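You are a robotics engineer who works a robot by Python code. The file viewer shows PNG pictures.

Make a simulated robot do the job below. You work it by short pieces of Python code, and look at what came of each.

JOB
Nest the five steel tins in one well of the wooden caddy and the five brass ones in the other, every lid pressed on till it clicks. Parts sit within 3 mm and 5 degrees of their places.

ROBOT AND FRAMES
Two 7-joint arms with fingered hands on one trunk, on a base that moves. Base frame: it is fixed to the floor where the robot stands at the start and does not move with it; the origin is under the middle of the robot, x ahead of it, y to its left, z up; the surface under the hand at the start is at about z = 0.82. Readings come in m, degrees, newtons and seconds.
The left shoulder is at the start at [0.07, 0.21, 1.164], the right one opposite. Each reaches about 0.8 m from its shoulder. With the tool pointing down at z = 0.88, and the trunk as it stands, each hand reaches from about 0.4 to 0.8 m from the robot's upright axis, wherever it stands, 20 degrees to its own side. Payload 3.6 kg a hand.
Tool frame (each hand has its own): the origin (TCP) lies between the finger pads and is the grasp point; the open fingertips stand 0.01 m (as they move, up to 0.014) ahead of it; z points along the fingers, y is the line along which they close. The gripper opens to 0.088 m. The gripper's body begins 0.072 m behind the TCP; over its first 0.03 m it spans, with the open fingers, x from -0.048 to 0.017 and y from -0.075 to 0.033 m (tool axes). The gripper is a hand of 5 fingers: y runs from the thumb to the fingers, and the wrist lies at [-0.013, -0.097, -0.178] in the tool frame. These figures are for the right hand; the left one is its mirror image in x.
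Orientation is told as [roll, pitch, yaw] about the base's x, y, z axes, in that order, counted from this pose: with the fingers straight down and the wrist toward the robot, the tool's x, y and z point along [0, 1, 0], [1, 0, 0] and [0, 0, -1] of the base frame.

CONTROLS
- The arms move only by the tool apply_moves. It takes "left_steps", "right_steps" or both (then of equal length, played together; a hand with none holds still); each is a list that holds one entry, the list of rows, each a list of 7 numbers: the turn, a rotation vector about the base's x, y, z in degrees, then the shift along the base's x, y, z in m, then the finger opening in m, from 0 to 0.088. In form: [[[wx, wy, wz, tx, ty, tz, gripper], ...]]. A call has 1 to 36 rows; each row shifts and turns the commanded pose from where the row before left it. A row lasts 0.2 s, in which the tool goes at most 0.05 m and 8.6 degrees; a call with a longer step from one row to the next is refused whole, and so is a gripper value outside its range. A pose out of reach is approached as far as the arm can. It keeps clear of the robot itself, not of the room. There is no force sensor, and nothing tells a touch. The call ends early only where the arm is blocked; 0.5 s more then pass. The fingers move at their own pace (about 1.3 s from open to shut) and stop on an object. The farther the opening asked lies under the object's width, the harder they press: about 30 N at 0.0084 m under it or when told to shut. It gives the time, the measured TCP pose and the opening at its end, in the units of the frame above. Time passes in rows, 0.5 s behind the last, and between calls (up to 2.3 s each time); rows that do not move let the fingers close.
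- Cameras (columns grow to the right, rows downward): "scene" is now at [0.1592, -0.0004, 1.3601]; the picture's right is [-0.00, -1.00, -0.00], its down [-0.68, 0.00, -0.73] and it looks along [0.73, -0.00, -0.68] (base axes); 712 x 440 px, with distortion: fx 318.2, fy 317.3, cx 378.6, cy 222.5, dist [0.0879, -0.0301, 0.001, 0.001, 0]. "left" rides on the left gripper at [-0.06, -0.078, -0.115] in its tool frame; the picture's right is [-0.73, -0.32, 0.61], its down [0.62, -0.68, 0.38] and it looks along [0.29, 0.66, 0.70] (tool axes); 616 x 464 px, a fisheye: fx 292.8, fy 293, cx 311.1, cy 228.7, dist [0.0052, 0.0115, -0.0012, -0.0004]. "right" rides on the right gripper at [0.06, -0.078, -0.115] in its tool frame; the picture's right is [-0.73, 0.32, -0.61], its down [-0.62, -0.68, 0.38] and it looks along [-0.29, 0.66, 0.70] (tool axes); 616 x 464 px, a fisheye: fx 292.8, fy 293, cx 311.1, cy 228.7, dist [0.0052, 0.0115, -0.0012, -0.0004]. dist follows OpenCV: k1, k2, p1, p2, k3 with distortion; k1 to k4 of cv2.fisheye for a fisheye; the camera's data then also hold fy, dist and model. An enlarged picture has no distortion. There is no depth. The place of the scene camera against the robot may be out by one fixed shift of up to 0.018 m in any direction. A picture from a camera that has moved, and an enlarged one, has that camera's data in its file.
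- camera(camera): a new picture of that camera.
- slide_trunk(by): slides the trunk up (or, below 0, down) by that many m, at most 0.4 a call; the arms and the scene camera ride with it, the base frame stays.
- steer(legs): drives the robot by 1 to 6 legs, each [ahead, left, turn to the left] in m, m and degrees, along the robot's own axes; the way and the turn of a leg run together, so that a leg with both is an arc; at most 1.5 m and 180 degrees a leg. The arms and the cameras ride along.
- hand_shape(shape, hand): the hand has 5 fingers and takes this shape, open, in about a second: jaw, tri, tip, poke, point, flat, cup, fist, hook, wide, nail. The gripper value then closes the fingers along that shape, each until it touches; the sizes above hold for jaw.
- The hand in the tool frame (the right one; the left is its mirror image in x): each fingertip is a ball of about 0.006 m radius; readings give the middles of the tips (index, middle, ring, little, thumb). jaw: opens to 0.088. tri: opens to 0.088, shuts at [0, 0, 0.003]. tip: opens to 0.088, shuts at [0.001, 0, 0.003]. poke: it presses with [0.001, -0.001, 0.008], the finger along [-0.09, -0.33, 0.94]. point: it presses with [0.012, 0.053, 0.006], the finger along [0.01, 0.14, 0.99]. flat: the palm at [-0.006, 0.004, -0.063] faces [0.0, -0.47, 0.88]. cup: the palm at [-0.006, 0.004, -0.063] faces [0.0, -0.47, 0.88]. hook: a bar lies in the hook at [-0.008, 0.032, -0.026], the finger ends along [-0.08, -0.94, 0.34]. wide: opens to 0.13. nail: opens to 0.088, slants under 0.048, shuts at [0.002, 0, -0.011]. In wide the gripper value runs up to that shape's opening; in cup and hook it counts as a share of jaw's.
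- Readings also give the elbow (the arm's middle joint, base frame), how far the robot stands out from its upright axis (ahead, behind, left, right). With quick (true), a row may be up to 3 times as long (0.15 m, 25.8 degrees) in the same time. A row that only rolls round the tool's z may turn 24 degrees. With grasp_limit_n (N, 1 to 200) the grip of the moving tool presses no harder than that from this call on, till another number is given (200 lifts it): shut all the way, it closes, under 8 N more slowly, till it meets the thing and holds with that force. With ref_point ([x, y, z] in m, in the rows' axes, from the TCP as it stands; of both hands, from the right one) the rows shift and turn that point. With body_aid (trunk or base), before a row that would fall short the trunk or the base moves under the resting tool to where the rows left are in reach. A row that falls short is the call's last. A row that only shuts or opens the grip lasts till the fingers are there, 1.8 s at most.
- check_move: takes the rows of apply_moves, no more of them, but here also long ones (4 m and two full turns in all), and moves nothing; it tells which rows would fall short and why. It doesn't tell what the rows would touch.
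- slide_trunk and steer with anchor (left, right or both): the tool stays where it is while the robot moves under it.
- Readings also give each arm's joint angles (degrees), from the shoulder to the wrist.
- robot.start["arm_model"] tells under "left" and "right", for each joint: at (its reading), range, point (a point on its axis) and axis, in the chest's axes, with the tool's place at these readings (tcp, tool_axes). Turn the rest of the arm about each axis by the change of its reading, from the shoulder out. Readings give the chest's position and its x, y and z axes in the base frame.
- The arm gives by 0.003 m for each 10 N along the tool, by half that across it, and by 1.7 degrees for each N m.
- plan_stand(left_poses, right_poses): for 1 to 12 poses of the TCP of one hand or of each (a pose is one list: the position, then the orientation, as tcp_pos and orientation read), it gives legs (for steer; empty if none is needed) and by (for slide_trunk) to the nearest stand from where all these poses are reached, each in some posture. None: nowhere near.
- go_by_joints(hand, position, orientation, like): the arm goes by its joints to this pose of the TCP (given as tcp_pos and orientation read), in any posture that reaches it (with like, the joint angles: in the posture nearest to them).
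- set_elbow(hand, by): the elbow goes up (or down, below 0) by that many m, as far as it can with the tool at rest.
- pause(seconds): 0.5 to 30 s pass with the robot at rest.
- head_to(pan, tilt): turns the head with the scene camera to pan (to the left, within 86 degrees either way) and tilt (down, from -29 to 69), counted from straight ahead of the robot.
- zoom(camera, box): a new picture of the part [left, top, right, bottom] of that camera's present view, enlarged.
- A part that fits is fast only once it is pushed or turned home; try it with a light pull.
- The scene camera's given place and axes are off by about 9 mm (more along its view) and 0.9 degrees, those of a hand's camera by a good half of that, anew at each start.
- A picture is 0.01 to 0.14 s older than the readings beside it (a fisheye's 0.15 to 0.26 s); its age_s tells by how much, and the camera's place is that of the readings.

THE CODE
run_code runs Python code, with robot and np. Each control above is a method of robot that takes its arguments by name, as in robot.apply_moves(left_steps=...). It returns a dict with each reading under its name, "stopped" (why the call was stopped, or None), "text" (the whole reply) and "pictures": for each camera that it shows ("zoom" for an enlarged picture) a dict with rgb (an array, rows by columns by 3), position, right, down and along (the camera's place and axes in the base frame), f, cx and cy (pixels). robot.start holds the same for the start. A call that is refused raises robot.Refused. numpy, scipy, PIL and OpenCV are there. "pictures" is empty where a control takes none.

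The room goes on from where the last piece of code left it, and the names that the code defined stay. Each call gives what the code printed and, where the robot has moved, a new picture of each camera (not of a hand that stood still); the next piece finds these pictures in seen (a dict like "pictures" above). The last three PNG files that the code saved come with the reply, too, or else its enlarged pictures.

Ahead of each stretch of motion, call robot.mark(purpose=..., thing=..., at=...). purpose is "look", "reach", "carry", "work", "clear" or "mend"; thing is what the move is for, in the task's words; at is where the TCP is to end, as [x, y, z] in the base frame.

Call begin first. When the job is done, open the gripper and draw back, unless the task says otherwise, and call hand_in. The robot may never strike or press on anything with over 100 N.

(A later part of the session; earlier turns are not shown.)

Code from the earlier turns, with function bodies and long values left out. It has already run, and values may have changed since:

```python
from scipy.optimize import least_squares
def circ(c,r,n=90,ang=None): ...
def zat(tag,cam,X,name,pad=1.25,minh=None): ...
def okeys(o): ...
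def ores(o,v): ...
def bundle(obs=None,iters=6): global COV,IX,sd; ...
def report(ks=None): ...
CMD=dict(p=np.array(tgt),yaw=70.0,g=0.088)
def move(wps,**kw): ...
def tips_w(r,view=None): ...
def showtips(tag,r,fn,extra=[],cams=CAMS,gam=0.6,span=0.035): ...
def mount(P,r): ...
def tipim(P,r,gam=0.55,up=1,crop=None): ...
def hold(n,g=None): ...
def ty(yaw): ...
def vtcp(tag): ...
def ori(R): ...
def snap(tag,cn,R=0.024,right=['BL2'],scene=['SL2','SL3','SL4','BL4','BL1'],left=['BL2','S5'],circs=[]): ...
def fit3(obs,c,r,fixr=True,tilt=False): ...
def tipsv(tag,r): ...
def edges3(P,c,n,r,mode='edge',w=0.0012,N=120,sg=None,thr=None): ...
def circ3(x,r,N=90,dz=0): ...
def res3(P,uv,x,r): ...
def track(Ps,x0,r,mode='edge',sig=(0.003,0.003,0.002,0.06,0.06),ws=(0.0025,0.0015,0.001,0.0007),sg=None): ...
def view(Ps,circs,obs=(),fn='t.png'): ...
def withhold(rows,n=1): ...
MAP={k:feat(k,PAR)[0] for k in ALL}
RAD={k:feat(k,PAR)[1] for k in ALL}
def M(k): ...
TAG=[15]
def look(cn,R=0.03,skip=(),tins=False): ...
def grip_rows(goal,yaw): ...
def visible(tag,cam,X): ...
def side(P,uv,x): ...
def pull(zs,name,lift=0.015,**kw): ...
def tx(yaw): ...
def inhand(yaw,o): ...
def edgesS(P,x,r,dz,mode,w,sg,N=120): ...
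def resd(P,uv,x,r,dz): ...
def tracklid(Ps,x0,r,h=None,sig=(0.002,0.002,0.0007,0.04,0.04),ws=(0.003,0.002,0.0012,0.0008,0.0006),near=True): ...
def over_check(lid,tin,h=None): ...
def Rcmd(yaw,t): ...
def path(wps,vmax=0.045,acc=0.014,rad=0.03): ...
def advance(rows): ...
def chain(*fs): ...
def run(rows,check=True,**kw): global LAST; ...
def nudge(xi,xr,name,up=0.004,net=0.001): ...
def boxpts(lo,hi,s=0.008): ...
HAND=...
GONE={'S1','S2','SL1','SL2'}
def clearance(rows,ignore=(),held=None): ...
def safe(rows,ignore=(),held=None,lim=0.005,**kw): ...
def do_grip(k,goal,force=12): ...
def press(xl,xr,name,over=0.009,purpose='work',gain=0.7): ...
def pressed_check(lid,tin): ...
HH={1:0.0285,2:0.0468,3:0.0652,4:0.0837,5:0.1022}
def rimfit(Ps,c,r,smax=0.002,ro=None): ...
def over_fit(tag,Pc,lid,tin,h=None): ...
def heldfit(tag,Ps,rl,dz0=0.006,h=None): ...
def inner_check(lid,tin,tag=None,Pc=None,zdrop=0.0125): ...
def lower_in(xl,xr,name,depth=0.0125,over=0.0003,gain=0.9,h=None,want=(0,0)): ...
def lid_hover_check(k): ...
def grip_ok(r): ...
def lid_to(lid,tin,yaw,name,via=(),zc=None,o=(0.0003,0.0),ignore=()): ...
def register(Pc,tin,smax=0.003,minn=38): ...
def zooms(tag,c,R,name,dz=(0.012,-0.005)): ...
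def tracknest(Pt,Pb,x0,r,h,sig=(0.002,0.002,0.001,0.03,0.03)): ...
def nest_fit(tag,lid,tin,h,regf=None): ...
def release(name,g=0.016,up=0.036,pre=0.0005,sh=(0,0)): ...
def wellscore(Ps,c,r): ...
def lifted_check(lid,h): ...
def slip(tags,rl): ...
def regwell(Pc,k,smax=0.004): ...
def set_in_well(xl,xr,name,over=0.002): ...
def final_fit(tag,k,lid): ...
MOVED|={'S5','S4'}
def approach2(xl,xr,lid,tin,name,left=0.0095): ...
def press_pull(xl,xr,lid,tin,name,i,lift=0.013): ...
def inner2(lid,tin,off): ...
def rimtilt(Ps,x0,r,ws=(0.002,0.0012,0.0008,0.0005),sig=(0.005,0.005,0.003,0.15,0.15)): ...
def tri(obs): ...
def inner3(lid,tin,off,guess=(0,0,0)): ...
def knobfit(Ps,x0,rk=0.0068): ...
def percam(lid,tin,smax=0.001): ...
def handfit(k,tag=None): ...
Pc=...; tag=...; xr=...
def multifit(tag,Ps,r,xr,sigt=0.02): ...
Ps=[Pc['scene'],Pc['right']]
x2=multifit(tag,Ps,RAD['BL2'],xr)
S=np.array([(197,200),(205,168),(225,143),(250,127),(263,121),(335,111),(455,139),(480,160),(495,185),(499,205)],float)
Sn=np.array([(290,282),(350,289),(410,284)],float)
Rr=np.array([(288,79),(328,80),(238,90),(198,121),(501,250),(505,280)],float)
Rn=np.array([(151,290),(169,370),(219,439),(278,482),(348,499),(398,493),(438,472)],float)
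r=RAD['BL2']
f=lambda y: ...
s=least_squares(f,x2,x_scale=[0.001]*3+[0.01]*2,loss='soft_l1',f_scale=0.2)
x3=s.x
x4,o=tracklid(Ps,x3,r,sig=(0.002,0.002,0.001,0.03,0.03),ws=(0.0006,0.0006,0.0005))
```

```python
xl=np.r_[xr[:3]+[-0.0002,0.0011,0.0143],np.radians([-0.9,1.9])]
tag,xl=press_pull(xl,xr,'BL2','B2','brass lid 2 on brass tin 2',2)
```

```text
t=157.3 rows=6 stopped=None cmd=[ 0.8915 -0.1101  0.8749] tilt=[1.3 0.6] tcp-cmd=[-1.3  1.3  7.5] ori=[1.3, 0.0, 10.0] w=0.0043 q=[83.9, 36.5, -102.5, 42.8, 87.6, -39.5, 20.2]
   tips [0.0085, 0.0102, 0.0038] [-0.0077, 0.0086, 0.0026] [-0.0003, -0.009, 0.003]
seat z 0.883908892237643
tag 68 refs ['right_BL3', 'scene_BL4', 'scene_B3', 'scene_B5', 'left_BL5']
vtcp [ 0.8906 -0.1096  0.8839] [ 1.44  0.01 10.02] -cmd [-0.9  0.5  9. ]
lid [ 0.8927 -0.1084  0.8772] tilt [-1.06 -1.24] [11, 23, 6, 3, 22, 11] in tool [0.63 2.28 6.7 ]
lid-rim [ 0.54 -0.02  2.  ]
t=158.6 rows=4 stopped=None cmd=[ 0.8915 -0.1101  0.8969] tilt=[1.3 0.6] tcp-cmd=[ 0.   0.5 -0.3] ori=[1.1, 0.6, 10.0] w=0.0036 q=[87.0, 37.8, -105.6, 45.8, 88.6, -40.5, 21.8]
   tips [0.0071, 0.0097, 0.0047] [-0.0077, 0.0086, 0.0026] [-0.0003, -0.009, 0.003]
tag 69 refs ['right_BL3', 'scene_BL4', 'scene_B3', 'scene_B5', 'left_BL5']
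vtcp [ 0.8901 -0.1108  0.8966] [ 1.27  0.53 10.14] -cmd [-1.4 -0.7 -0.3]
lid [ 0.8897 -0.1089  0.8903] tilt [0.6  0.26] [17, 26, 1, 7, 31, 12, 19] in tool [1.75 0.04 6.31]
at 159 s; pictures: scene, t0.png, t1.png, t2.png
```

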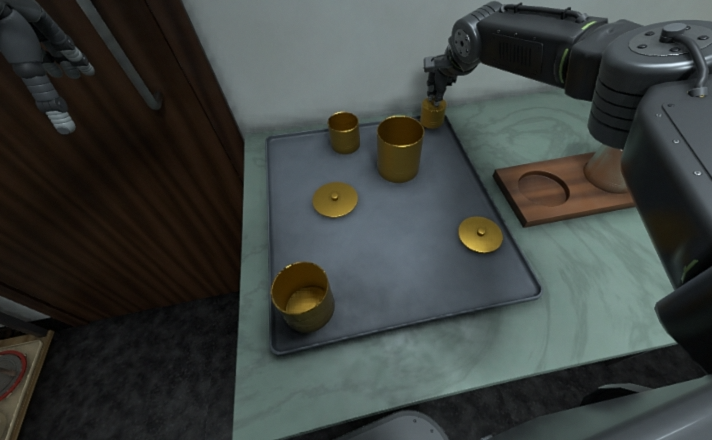

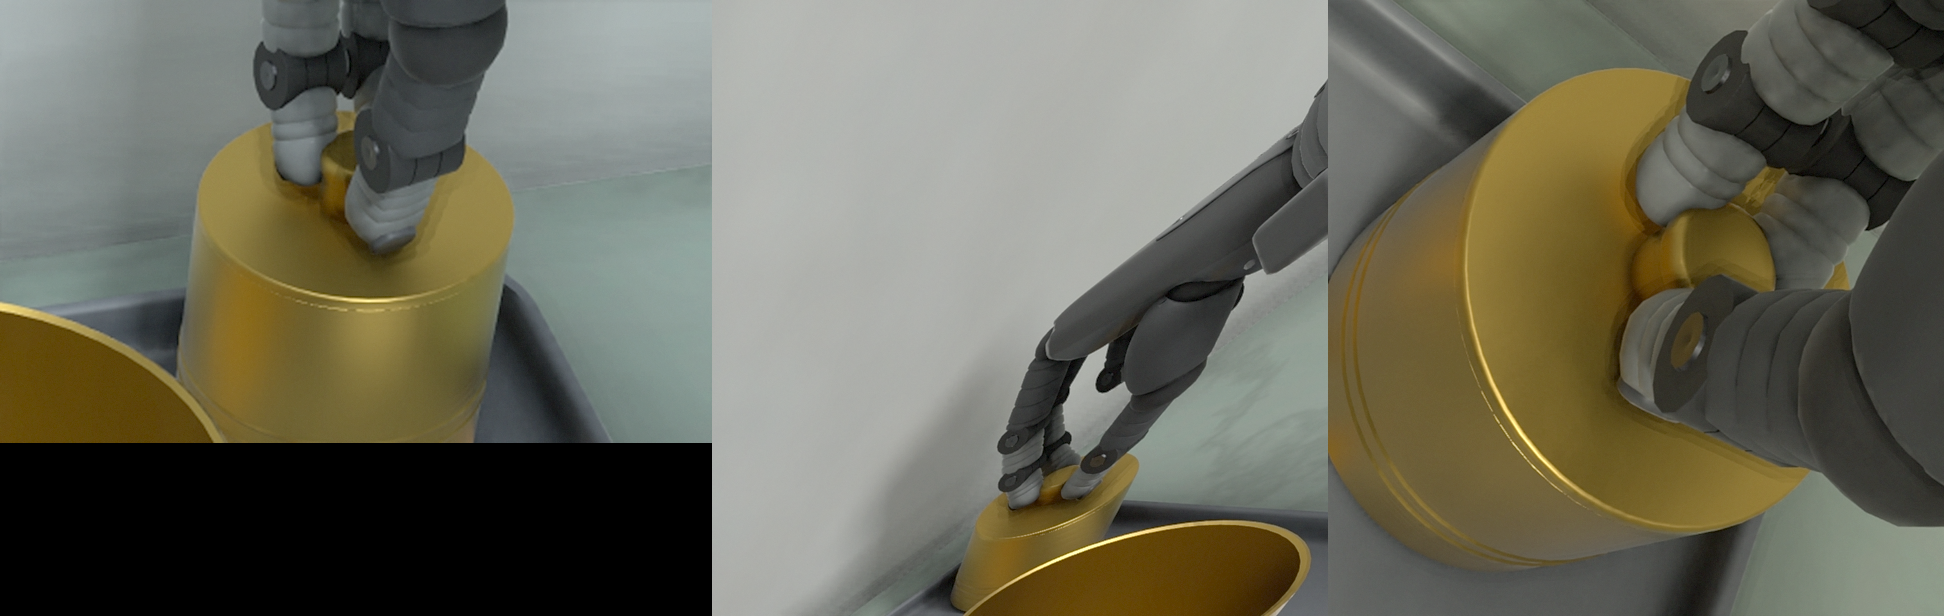

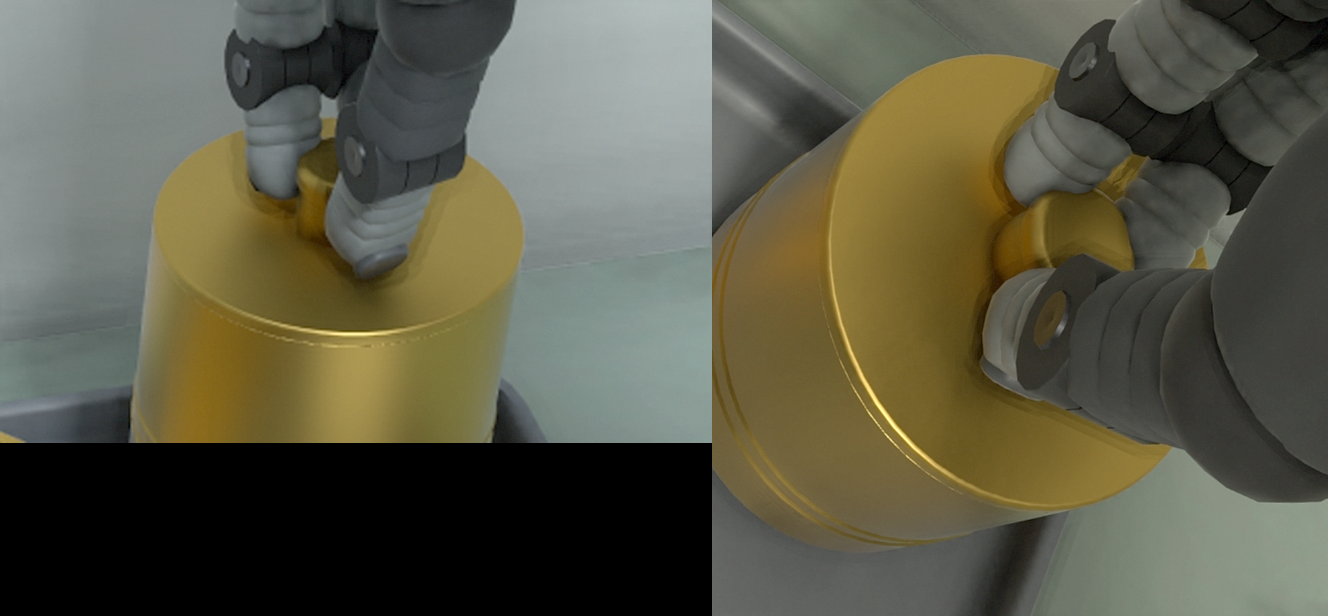

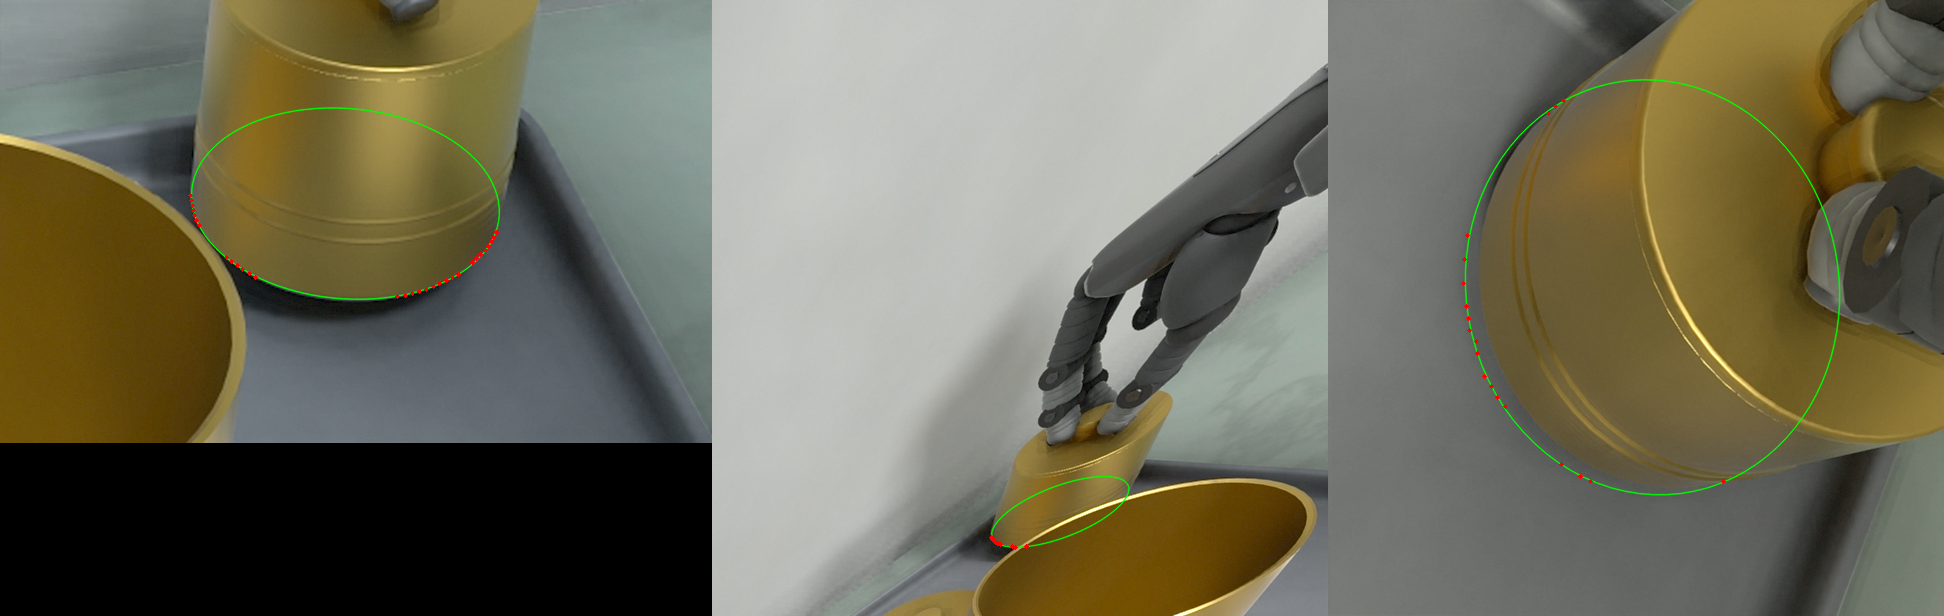

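```python
GONE.add('B2'); MAP['B3']=M('B3'); c=M('B3'); yaw=30
xy=c[:2]-inhand(yaw,(0.0005,0.001)); zh=c[2]+0.012+HH[2]+0.006
rows=withhold(path([(0.886,-0.09,0.945,12,0.0,0.025),(0.862,0.0,0.967,22,0.0),(xy[0],xy[1],zh+0.008,yaw,0.0,None,(0,0)),(xy[0],xy[1],zh,yaw,0.0,0.01)],vmax=0.035,acc=0.009,rad=[0.03,0.04,0.008]),2)
t=robot.check_move(right_steps=[rows+[[0,0,0,0.0,0,-0.036,0],[0,0,0,0,0,-0.036,0]]])['text']; print(t[:100]); assert 'every row' in t
robot.mark(purpose='carry',thing='closed brass tin 2 into brass tin 3',at=[float(xy[0]),float(xy[1]),float(c[2]-0.006)])
safe(rows,held=(RAD['BL2'],HH[2]))
tag,_=look(M('B3'),R=0.01); xl,xr=nest_fit(tag,'BL2','B3',HH[2])
```

```text
every row is in reach
right fingertips at the last pose, as now bent (base frame): [[0.834, 0.108, 0
clear mm [('B3', 14), ('wall', 23), ('BL3', 30), ('B5', 39)]
t=161.5 rows=13 stopped=None cmd=[0.829  0.0968 0.9588] tilt=[ 0. -0.] tcp-cmd=[-0.1  0.6  1.2] ori=[0.2, 0.4, 29.7] w=0.0036 q=[95.0, 23.6, -106.3, 56.5, 85.9, -46.5, 26.8]
   tips [0.0083, 0.01, 0.0038] [-0.0081, 0.0096, 0.0026] [-0.0015, -0.0094, 0.0028]
tag 70 refs ['right_BL3', 'scene_BL4', 'scene_B5', 'left_BL5']
vtcp [0.8278 0.0975 0.9598] [ 0.13  0.43 29.62] -cmd [-1.3  0.7  1.1]
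   scene rim vs map [-0.3 -0.2  0.1] [55, 58]
   left rim vs map [-0.2  0.1  0. ] [63, 41]
   right rim vs map [-0.3  0.5  0.1] [52, 30]
   vtcp-cmd [-1.2 -0.   1. ]
lid [0.829  0.0987 0.9532] tilt [-0.26  1.62] [19, 28, 22, 13, 22, 9, 33, 27, 45] in tool [1.08 2.08 6.56]
lid-rim [-0.36  1.16 59.19] bottom-rim [-0.15 -0.16 12.41]
at 161 s; pictures: scene, right, t1.png, t2.png
```

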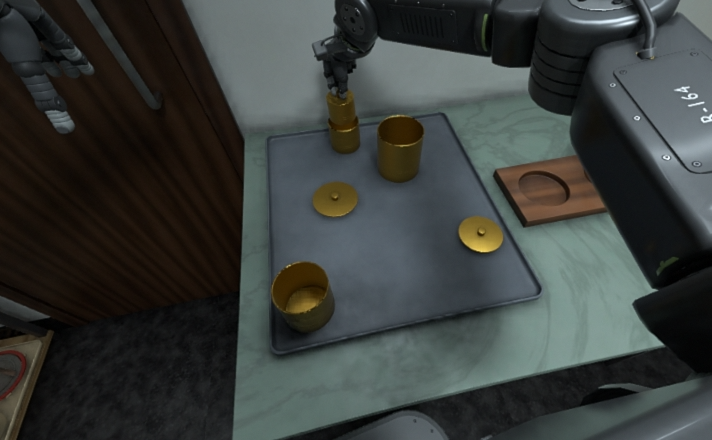

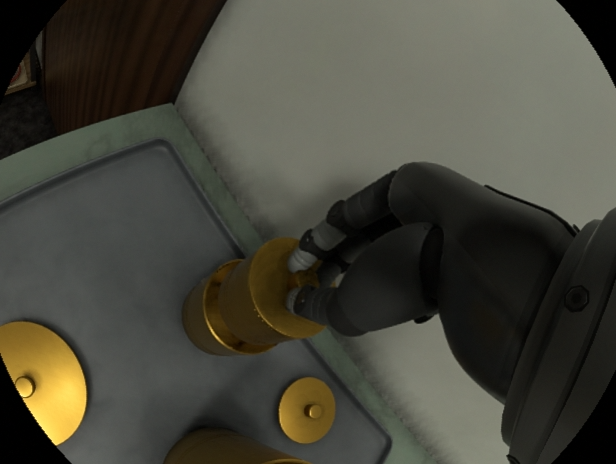

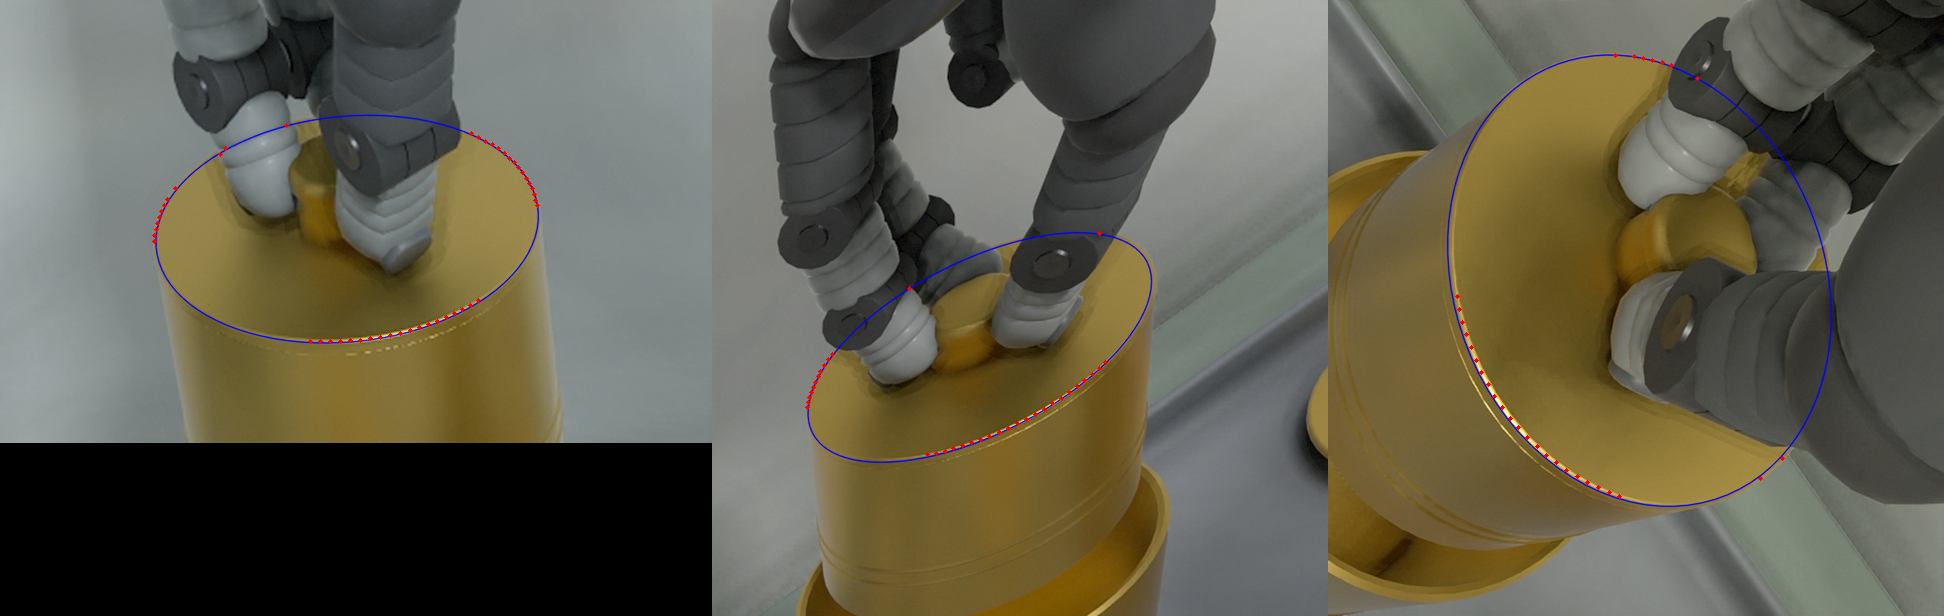

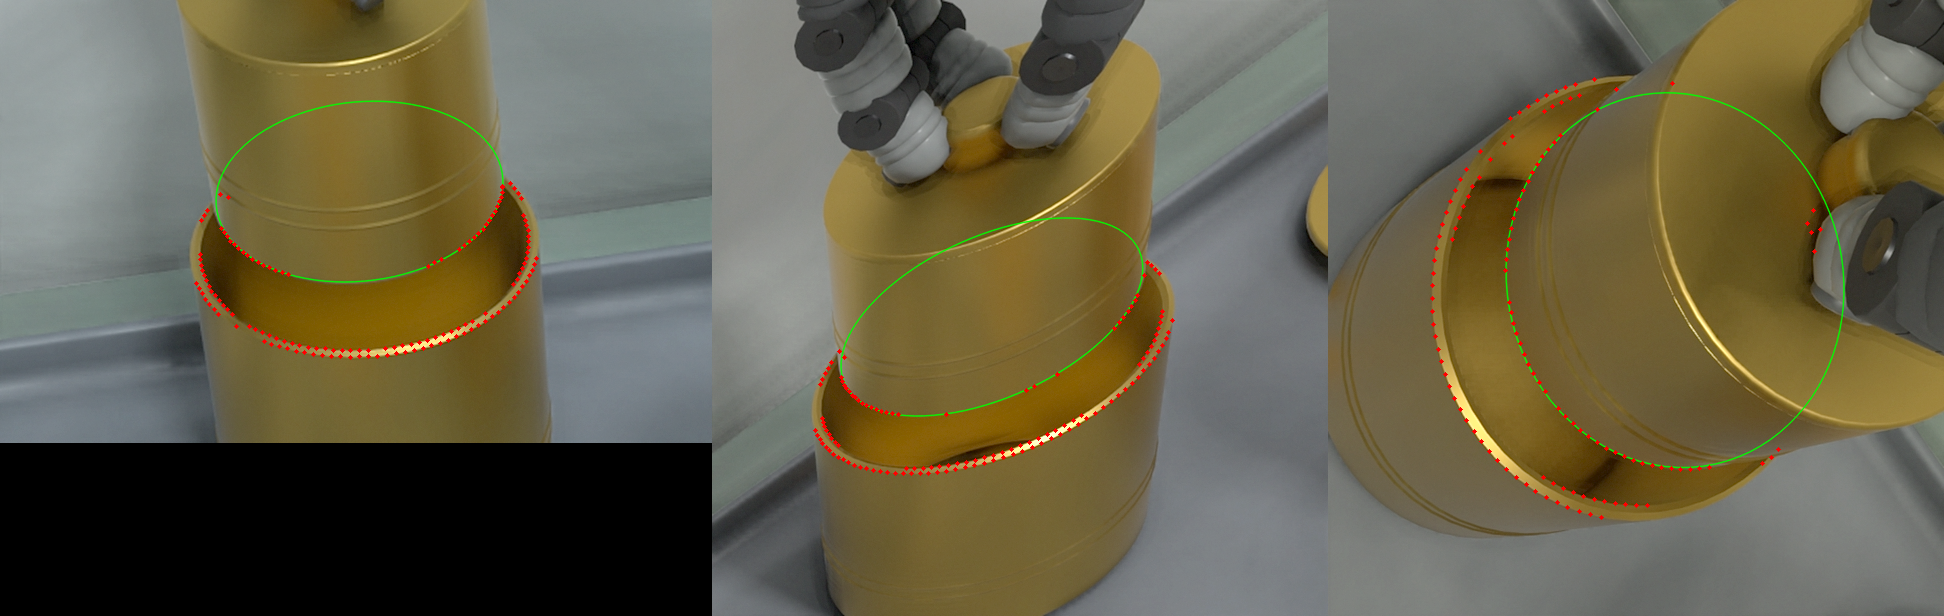

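```python
MOVED.add('B3')
r=lower_in(xl,xr,'closed brass tin 2 into brass tin 3',over=-0.0008,h=HH[2],want=np.array([0.0008,0.0]))
tag,Pc,xi,xr2=inner_check('BL2','B3')
pt,Rt=vtcp(tag); print('pred-rim',((pt+Rt@np.array([0.00108,0.00208,0.00656])-xr2[:3])*1000).round(2))
```

```text
t=163.9 rows=9 stopped=None cmd=[0.8302 0.0956 0.8879] tilt=[1.5 0.2] tcp-cmd=[-1.2  1.7  0.9] ori=[1.3, -0.4, 29.9] w=0.0032 q=[86.8, 22.5, -105.5, 52.5, 82.8, -39.4, 26.6]
   tips [0.0091, 0.0089, 0.0034] [-0.0081, 0.0096, 0.0026] [-0.0015, -0.0094, 0.0028]
tag 71 refs ['right_BL3', 'scene_BL4', 'scene_B5', 'left_BL5']
vtcp [0.8297 0.0959 0.8879] [ 1.39 -0.46 29.72] -cmd [-0.6  0.3  0. ]
   scene rim vs map [-0.1 -0.3  0.1] [60, 61]
   left rim vs map [-0.3  0.1  0. ] [65, 48]
   right rim vs map [-0.6 -0.2  0.1] [58, 43]
   vtcp-cmd [-0.1  0.2 -0.1]
inner-rim [  1.55   0.34 -11.62] [-0.3 -0.2] [24, 28, 16]
pred-rim [  1.8    0.47 -12.71]
at 164 s; pictures: scene, right, t.png
```

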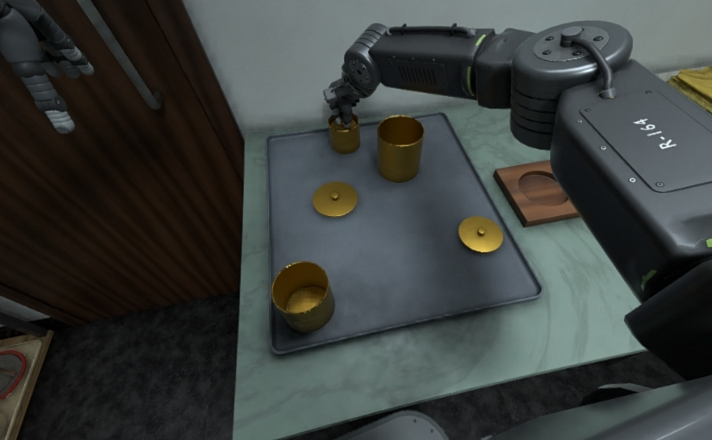

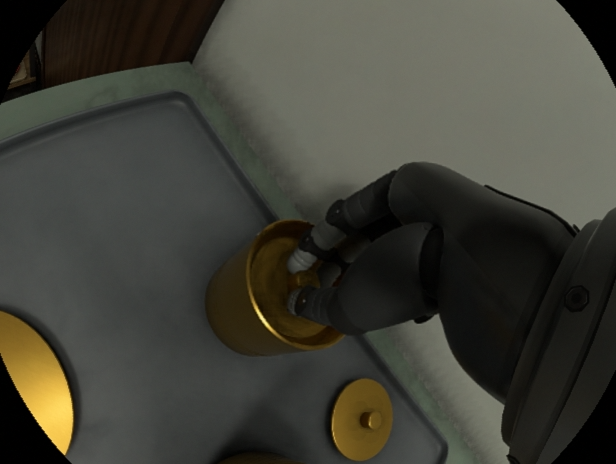

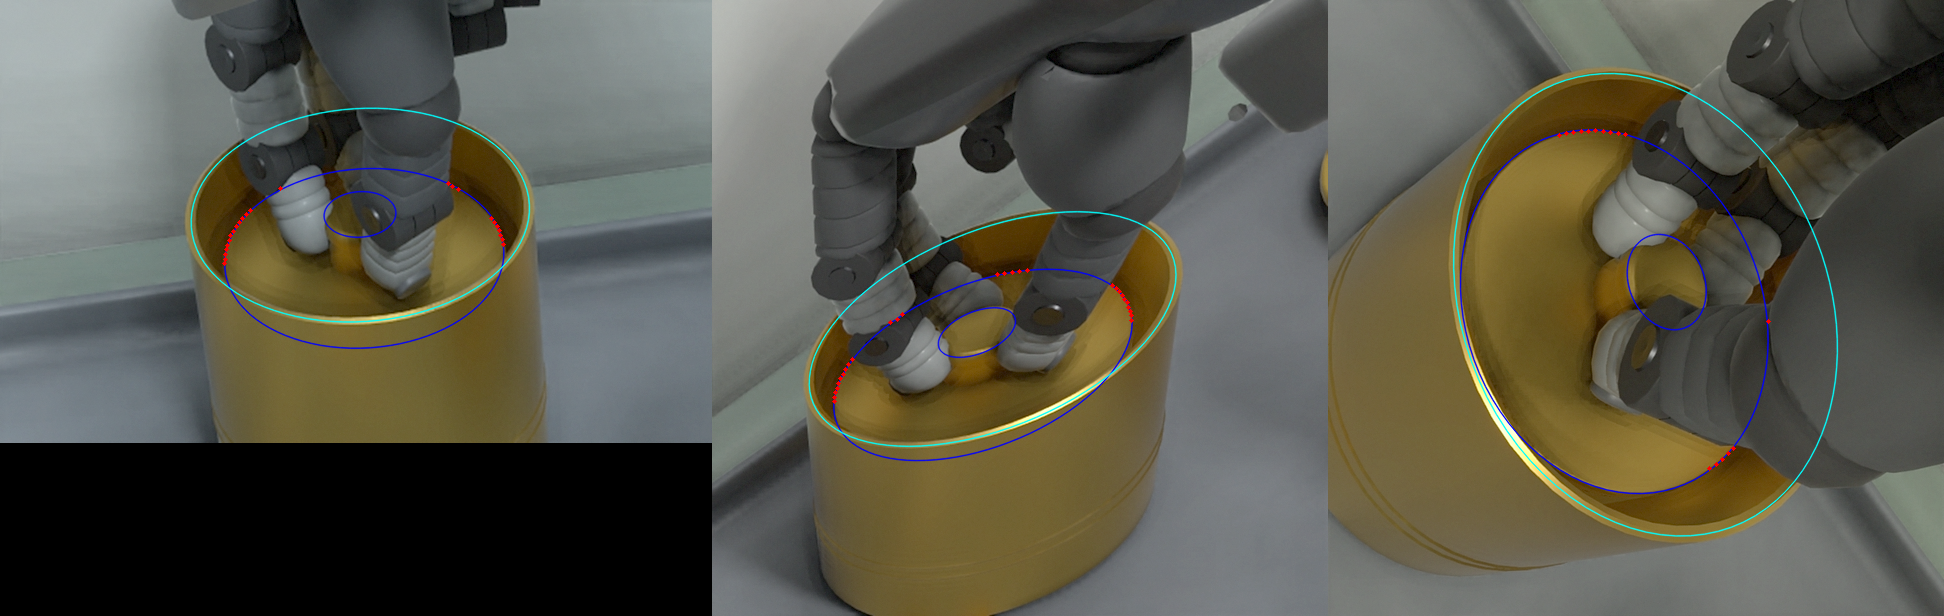

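```python
r=release('closed brass tin 2 in brass tin 3',g=0.0168,up=0.038,pre=0.0008)
tag,Pc,xi,xr2=inner_check('BL2','B3')
```

```text
t=166.7 rows=8 stopped=None cmd=[0.8302 0.0956 0.9259] tilt=[-0.  0.] tcp-cmd=[-0.3 -0.1  0.4] ori=[0.0, -0.1, 29.7] w=0.0178 q=[91.7, 23.4, -106.9, 55.5, 84.0, -43.1, 27.6]
   tips [0.0071, 0.0154, 0.003] [-0.0062, 0.0136, 0.002] [0.0, -0.0155, 0.0021]
tag 72 refs ['right_BL3', 'scene_BL4', 'scene_B5', 'left_BL5']
vtcp [0.8292 0.0961 0.9241] [ 0.3  -0.08 29.72] -cmd [-1.   0.6 -1.8]
   scene rim vs map [-0.1 -0.1  0.2] [59, 73]
   left rim vs map [ 0.2 -0.   0.1] [58, 55]
   right rim vs map [0.  0.8 0.3] [65, 48]
   vtcp-cmd [-1.1 -0.4 -2.1]
inner-rim [  0.76  -0.38 -12.36] [0.1 0.1] [45, 59, 40]
at 167 s; pictures: scene, right, t.png
```

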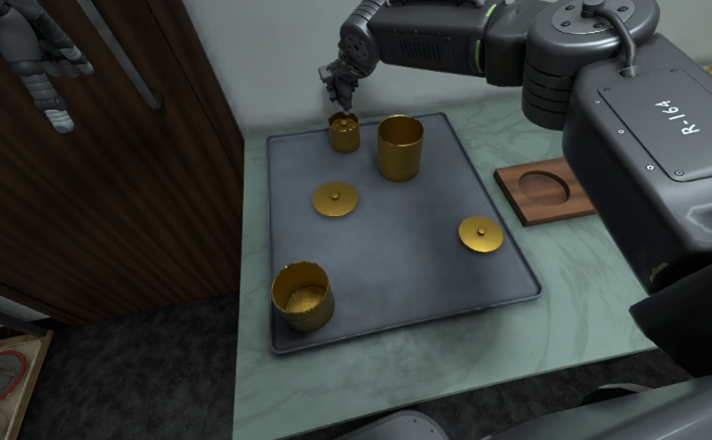

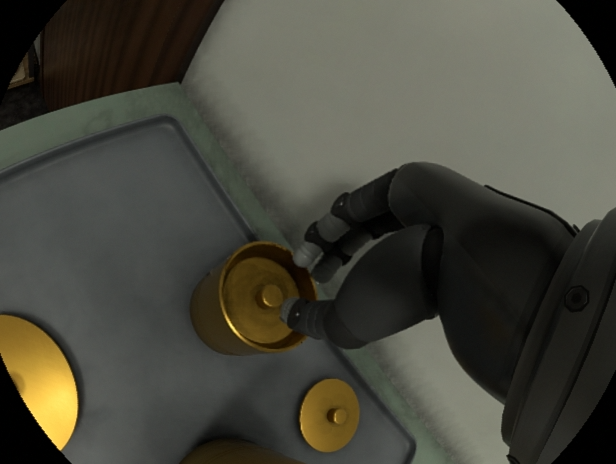

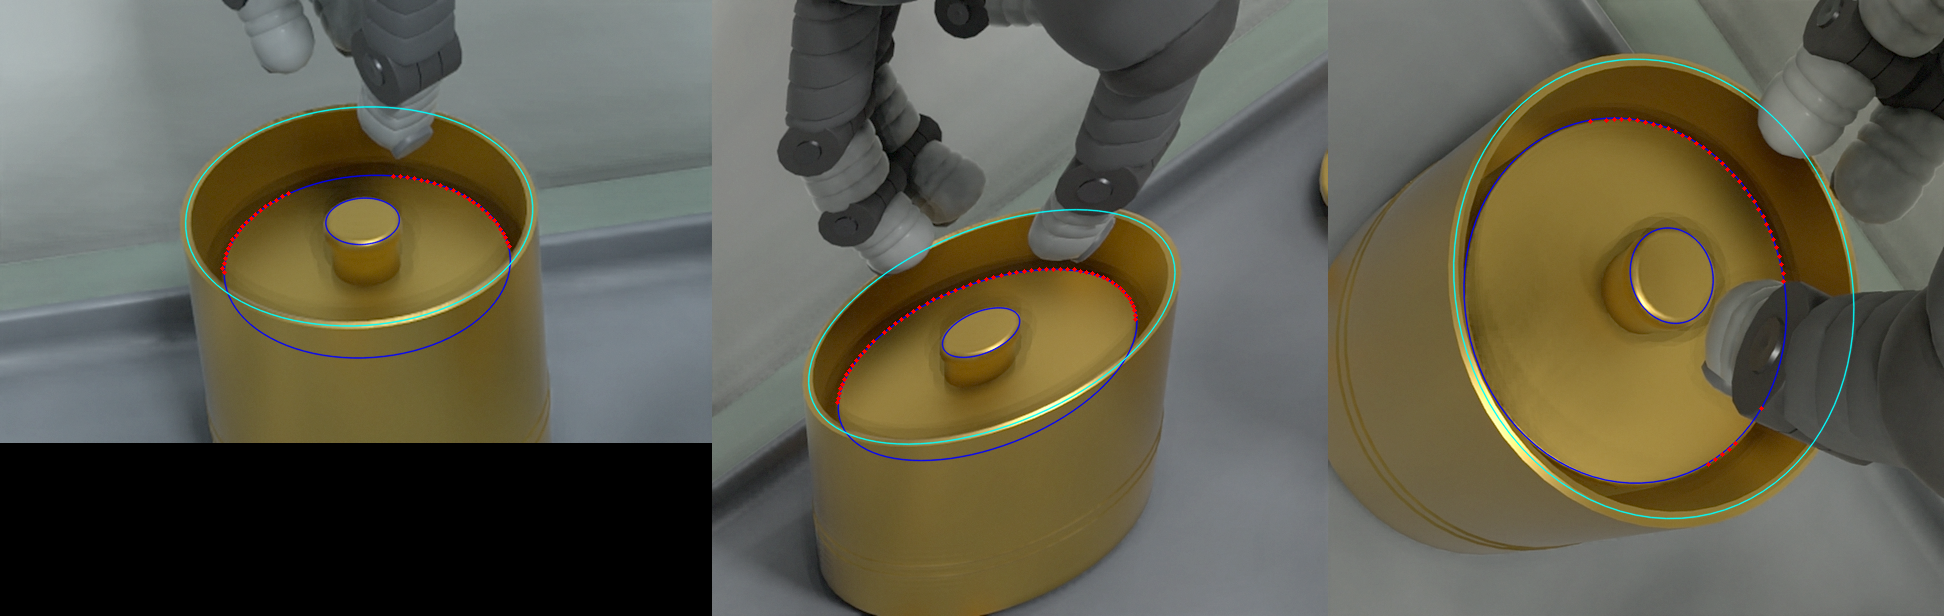

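```python
MAP['B3']=np.r_[xr2[:2],MAP['B3'][2]]
c=M('BL3')
for yaw in (30,40,45,50,55,60,70):
    xy=c[:2]+0.001*ty(yaw)-0.0008*tx(yaw)
    rows=withhold(path([(0.845,0.06,0.94,yaw*0.5+15,0.024,0.03),(xy[0],xy[1],0.915,yaw,0.024),(xy[0],xy[1],0.863,yaw,0.024,0.02)],rad=[0.02,0.025]),2)
    rr=rows+[[0,0,0,0,0,-0.021,0.024]]
    print(yaw,len(rows),end=' '); clearance(rr,ignore=('BL3',)); print('    ',robot.check_move(right_steps=[rr])['text'][:160].split('\n')[0])
print(HAND.min(0),HAND.max(0))
```

```text
30 9 clear mm [('B5', -3), ('wall', 27), ('B3', 27), ('BL5', 125)]
     every row is in reach
40 9 clear mm [('B5', 9), ('wall', 22), ('B3', 27), ('BL5', 126)]
     every row is in reach
45 9 clear mm [('B5', 13), ('wall', 20), ('B3', 27), ('BL5', 126)]
     every row is in reach
50 9 clear mm [('B5', 13), ('wall', 19), ('B3', 27), ('BL5', 126)]
     every row is in reach
55 10 clear mm [('B5', 13), ('wall', 18), ('B3', 26), ('BL5', 125)]
     every row is in reach
60 10 clear mm [('B5', 13), ('wall', 17), ('B3', 26), ('BL5', 125)]
     right hand would fall short: row 8, 11 (row 8: the arm is stretched; short by 0.009 m and 0.0 degrees; the last pose is in reach with the trunk moved by -0.05 m
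70 11 clear mm [('B5', 13), ('wall', 17), ('B3', 26), ('BL5', 124)]
     right hand would fall short: row 6, 7, 8, 12 (row 6: the arm is stretched; short by 0.011 m and 2.0 degrees; no clear posture reaches the last pose from here; i
[-0.048 -0.098 -0.14 ] [0.08  0.036 0.009]
at 167 s; pictures: scene
```

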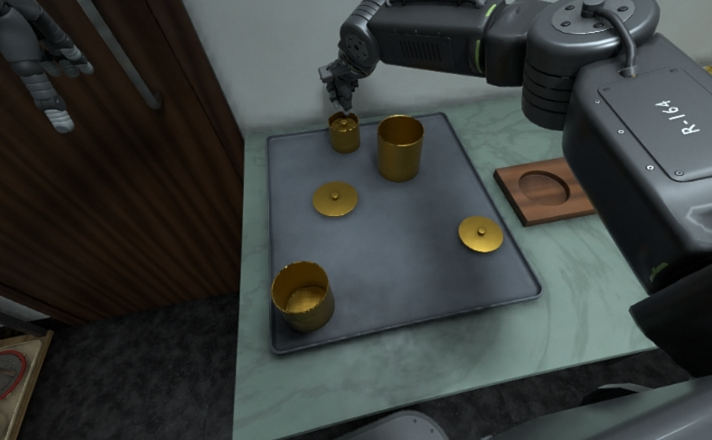

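```python
yaw=47; xy=c[:2]+0.001*ty(yaw)-0.0008*tx(yaw)
rows=withhold(path([(0.845,0.06,0.94,yaw*0.5+15,0.024,0.03),(xy[0],xy[1],0.915,yaw,0.024),(xy[0],xy[1],0.863,yaw,0.024,0.02)],rad=[0.02,0.025]),2)
robot.mark(purpose='reach',thing='brass lid 3',at=[float(xy[0]),float(xy[1]),0.843])
safe(rows)
goal=lid_hover_check('BL3')
X=np.vstack([circ(M('B5')+[0.03,0,0.05],0.08,12),circ(M('B5')+[0.03,0,-0.03],0.08,12)]); tag=str(TAG[0])
view([zat(tag,'scene',X,'zs',pad=1.0),zat(tag,'left',X,'zl',pad=1.0)],[],[],'t2.png')
```

```text
clear mm [('BL3', 9), ('B5', 18), ('wall', 19), ('B3', 27)]
t=169.5 rows=9 stopped=None cmd=[ 0.8593 -0.0242  0.863 ] tilt=[ 0. -0.] tcp-cmd=[-0.8  0.7  0.8] ori=[0.0, 0.2, 46.8] w=0.0241 q=[78.1, 30.3, -90.2, 37.5, 107.0, -44.5, -30.9]
   tips [0.0071, 0.0176, 0.0029] [-0.0066, 0.0182, 0.0026] [-0.0002, -0.0189, 0.0024]
tag 73 refs ['scene_BL4', 'scene_B5', 'left_BL5']
vtcp [ 0.8596 -0.0241  0.8633] [ 0.13  0.22 46.87] -cmd [0.3 0.1 0.3]
lid [ 0.858  -0.0238  0.8375] [47, 58] vs map [0.  0.5 0.5] in tool [ 1.3 -0.7 25.8]
goal [ 0.8586 -0.0232  0.8429]
at 169 s; pictures: scene, right, t.png, t2.png
```

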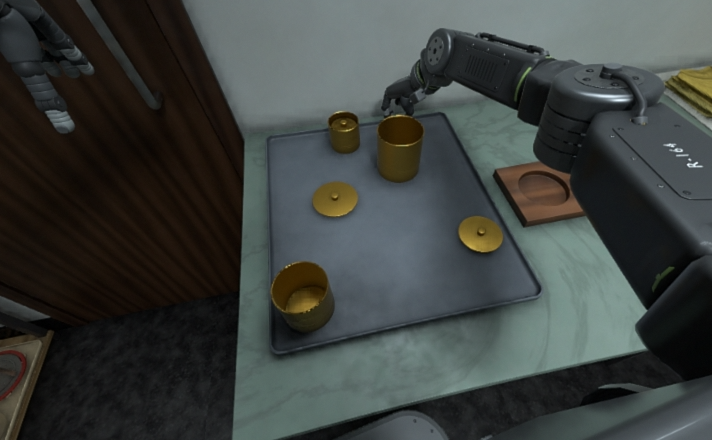

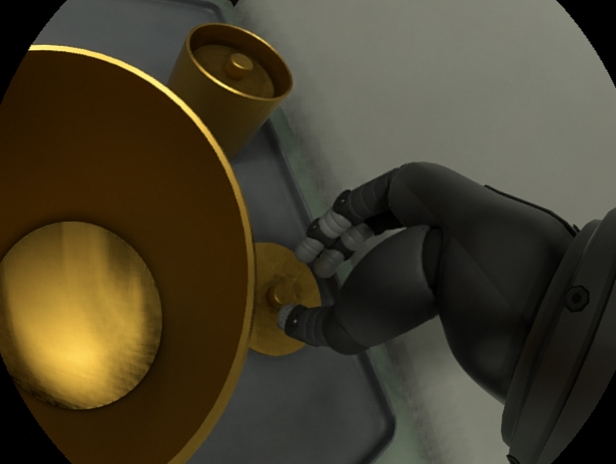

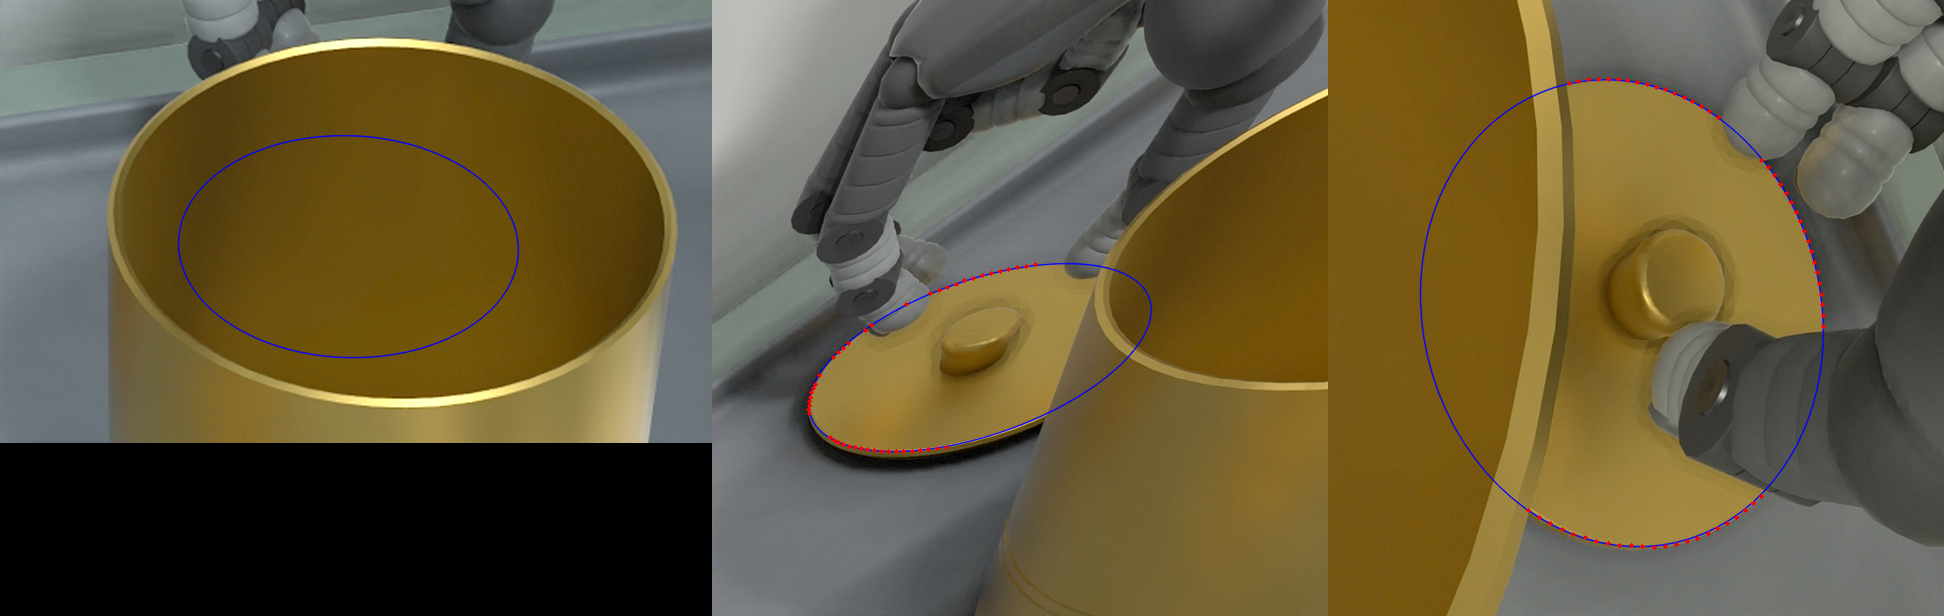

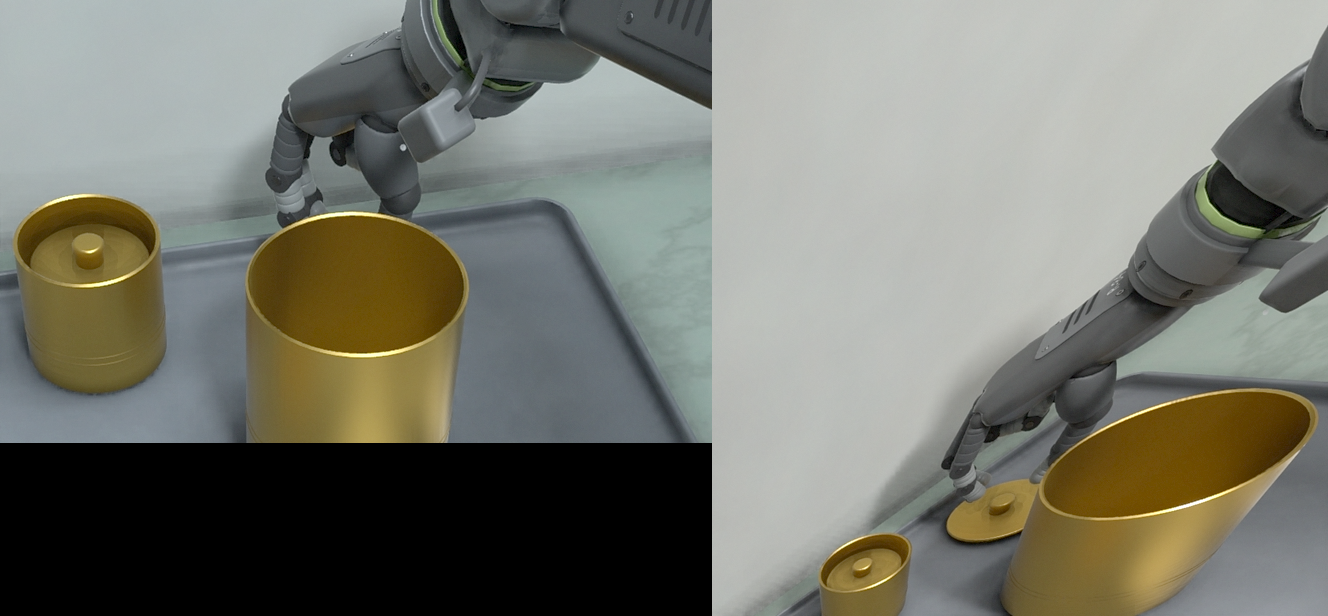

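```python
goal[2]=0.8431
xl=do_grip('BL3',goal,12); assert grip_ok(LAST)
```

```text
t=172.1 rows=6 stopped=None cmd=[ 0.8592 -0.0238  0.8431] tilt=[ 0. -0.] tcp-cmd=[-0.2  1.4  1.4] ori=[0.0, 0.2, 46.8] w=0.0072 q=[75.6, 28.0, -88.4, 33.1, 107.8, -43.8, -34.5]
   tips [0.0087, 0.0091, 0.0027] [-0.0064, 0.0099, 0.0036] [0.0006, -0.0105, 0.0033]
tag 74 refs ['scene_BL4', 'scene_B5', 'left_BL5']
vtcp [ 0.86   -0.0229  0.8451] [ 0.03  0.26 46.76] -cmd [0.7 0.9 2. ]
lid [ 0.8585 -0.0216  0.8385] tilt [-0.26 -0.15] [22, 28] in tool [ 1.96 -0.05  6.66]
gap 20.0
at 172 s; pictures: scene, right, t.png
```

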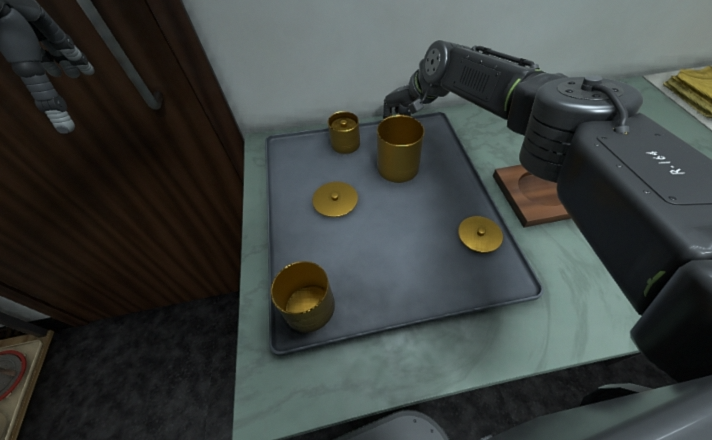

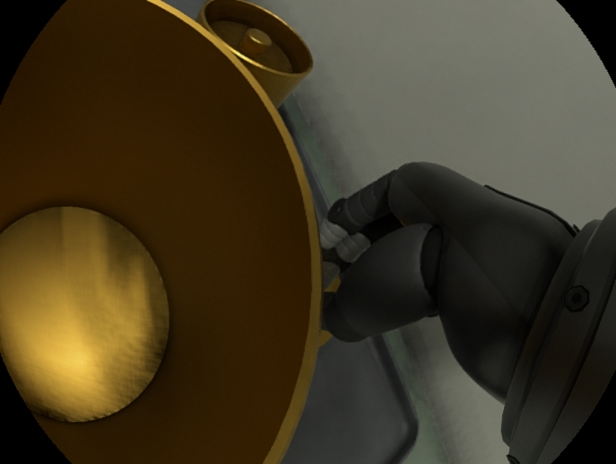

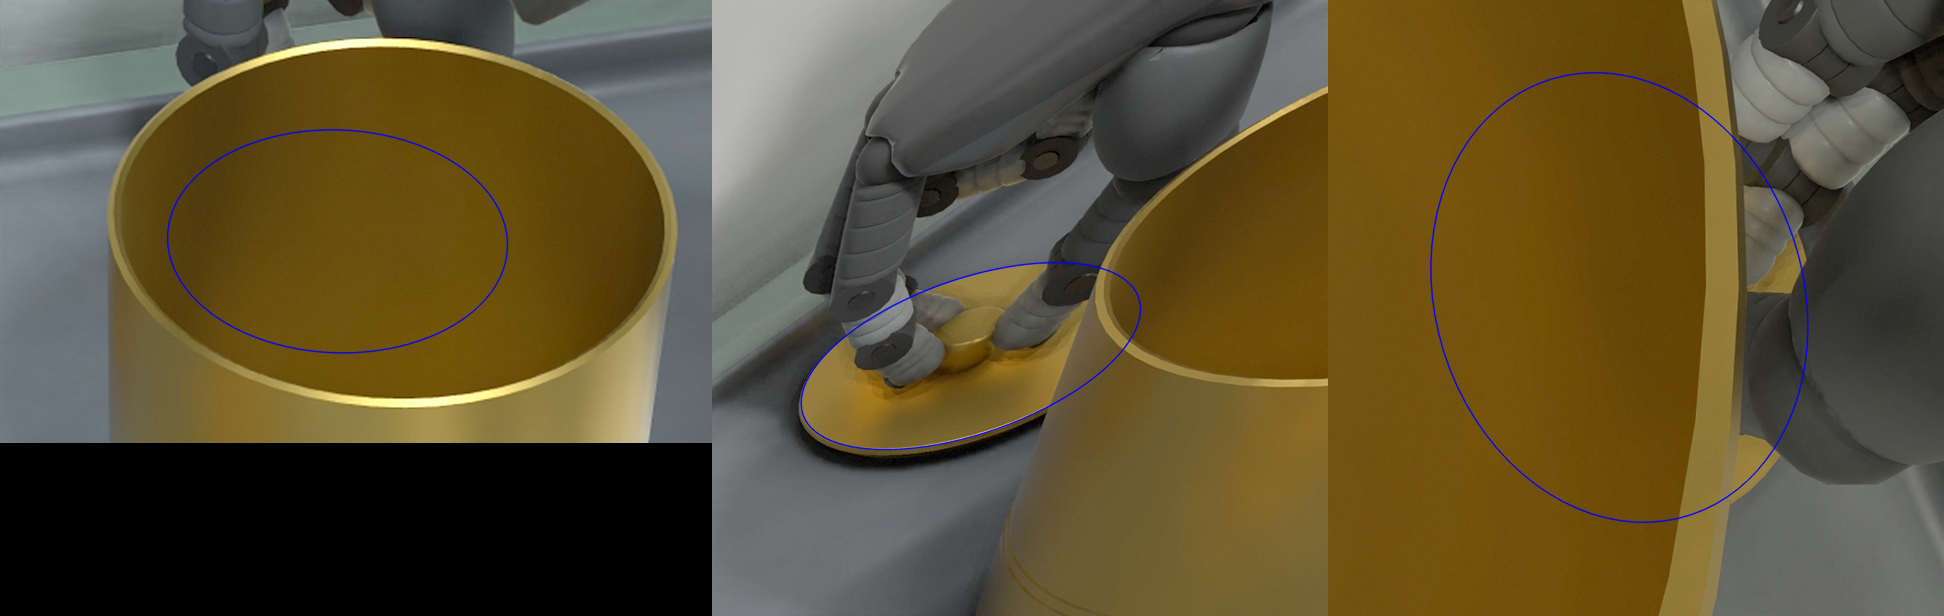

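```python
p=CMD['p']
tag,Pc,xl,xr=lid_to('BL3','B3',30,'brass lid 3 onto brass tin 3',via=[(p[0],p[1]+0.004,0.927,45,0.0,0.022)],zc=0.927,o=(0.0006,0.001))
```

```text
clear mm [('B3', 11), ('B5', 16), ('wall', 19), ('BL5', 112)]
t=175.3 rows=11 stopped=None cmd=[0.829  0.0965 0.915 ] tilt=[ 0. -0.] tcp-cmd=[0.9 1.3 1.2] ori=[-0.2, -0.1, 30.0] w=0.008 q=[90.6, 22.9, -107.0, 54.9, 83.4, -42.1, 27.3]
   tips [0.0087, 0.0091, 0.0027] [-0.008, 0.0087, 0.0025] [0.0004, -0.0103, 0.0022]
tag 75 refs ['scene_BL4', 'scene_B5', 'left_BL5']
vtcp [0.8288 0.0963 0.917 ] [-0.22 -0.1  30.07] -cmd [-0.2 -0.3  2. ]
   scene rim vs map [ 0.  -0.2  0. ] [43, 55]
   left rim vs map [0.3 0.2 0.1] [53, 48]
   right rim vs map [ 0.9 -0.7  0. ] [43, 21]
   vtcp-cmd [-1.1  0.3  2. ]
lid [0.8287 0.0973 0.9105] tilt [-0.97  0.12] [16, 4, 19, 11, 21, 13] in tool [0.07 0.9  6.43]
lid-rim [-0.91 -0.08 16.53]
at 175 s; pictures: scene, right, t.png
```

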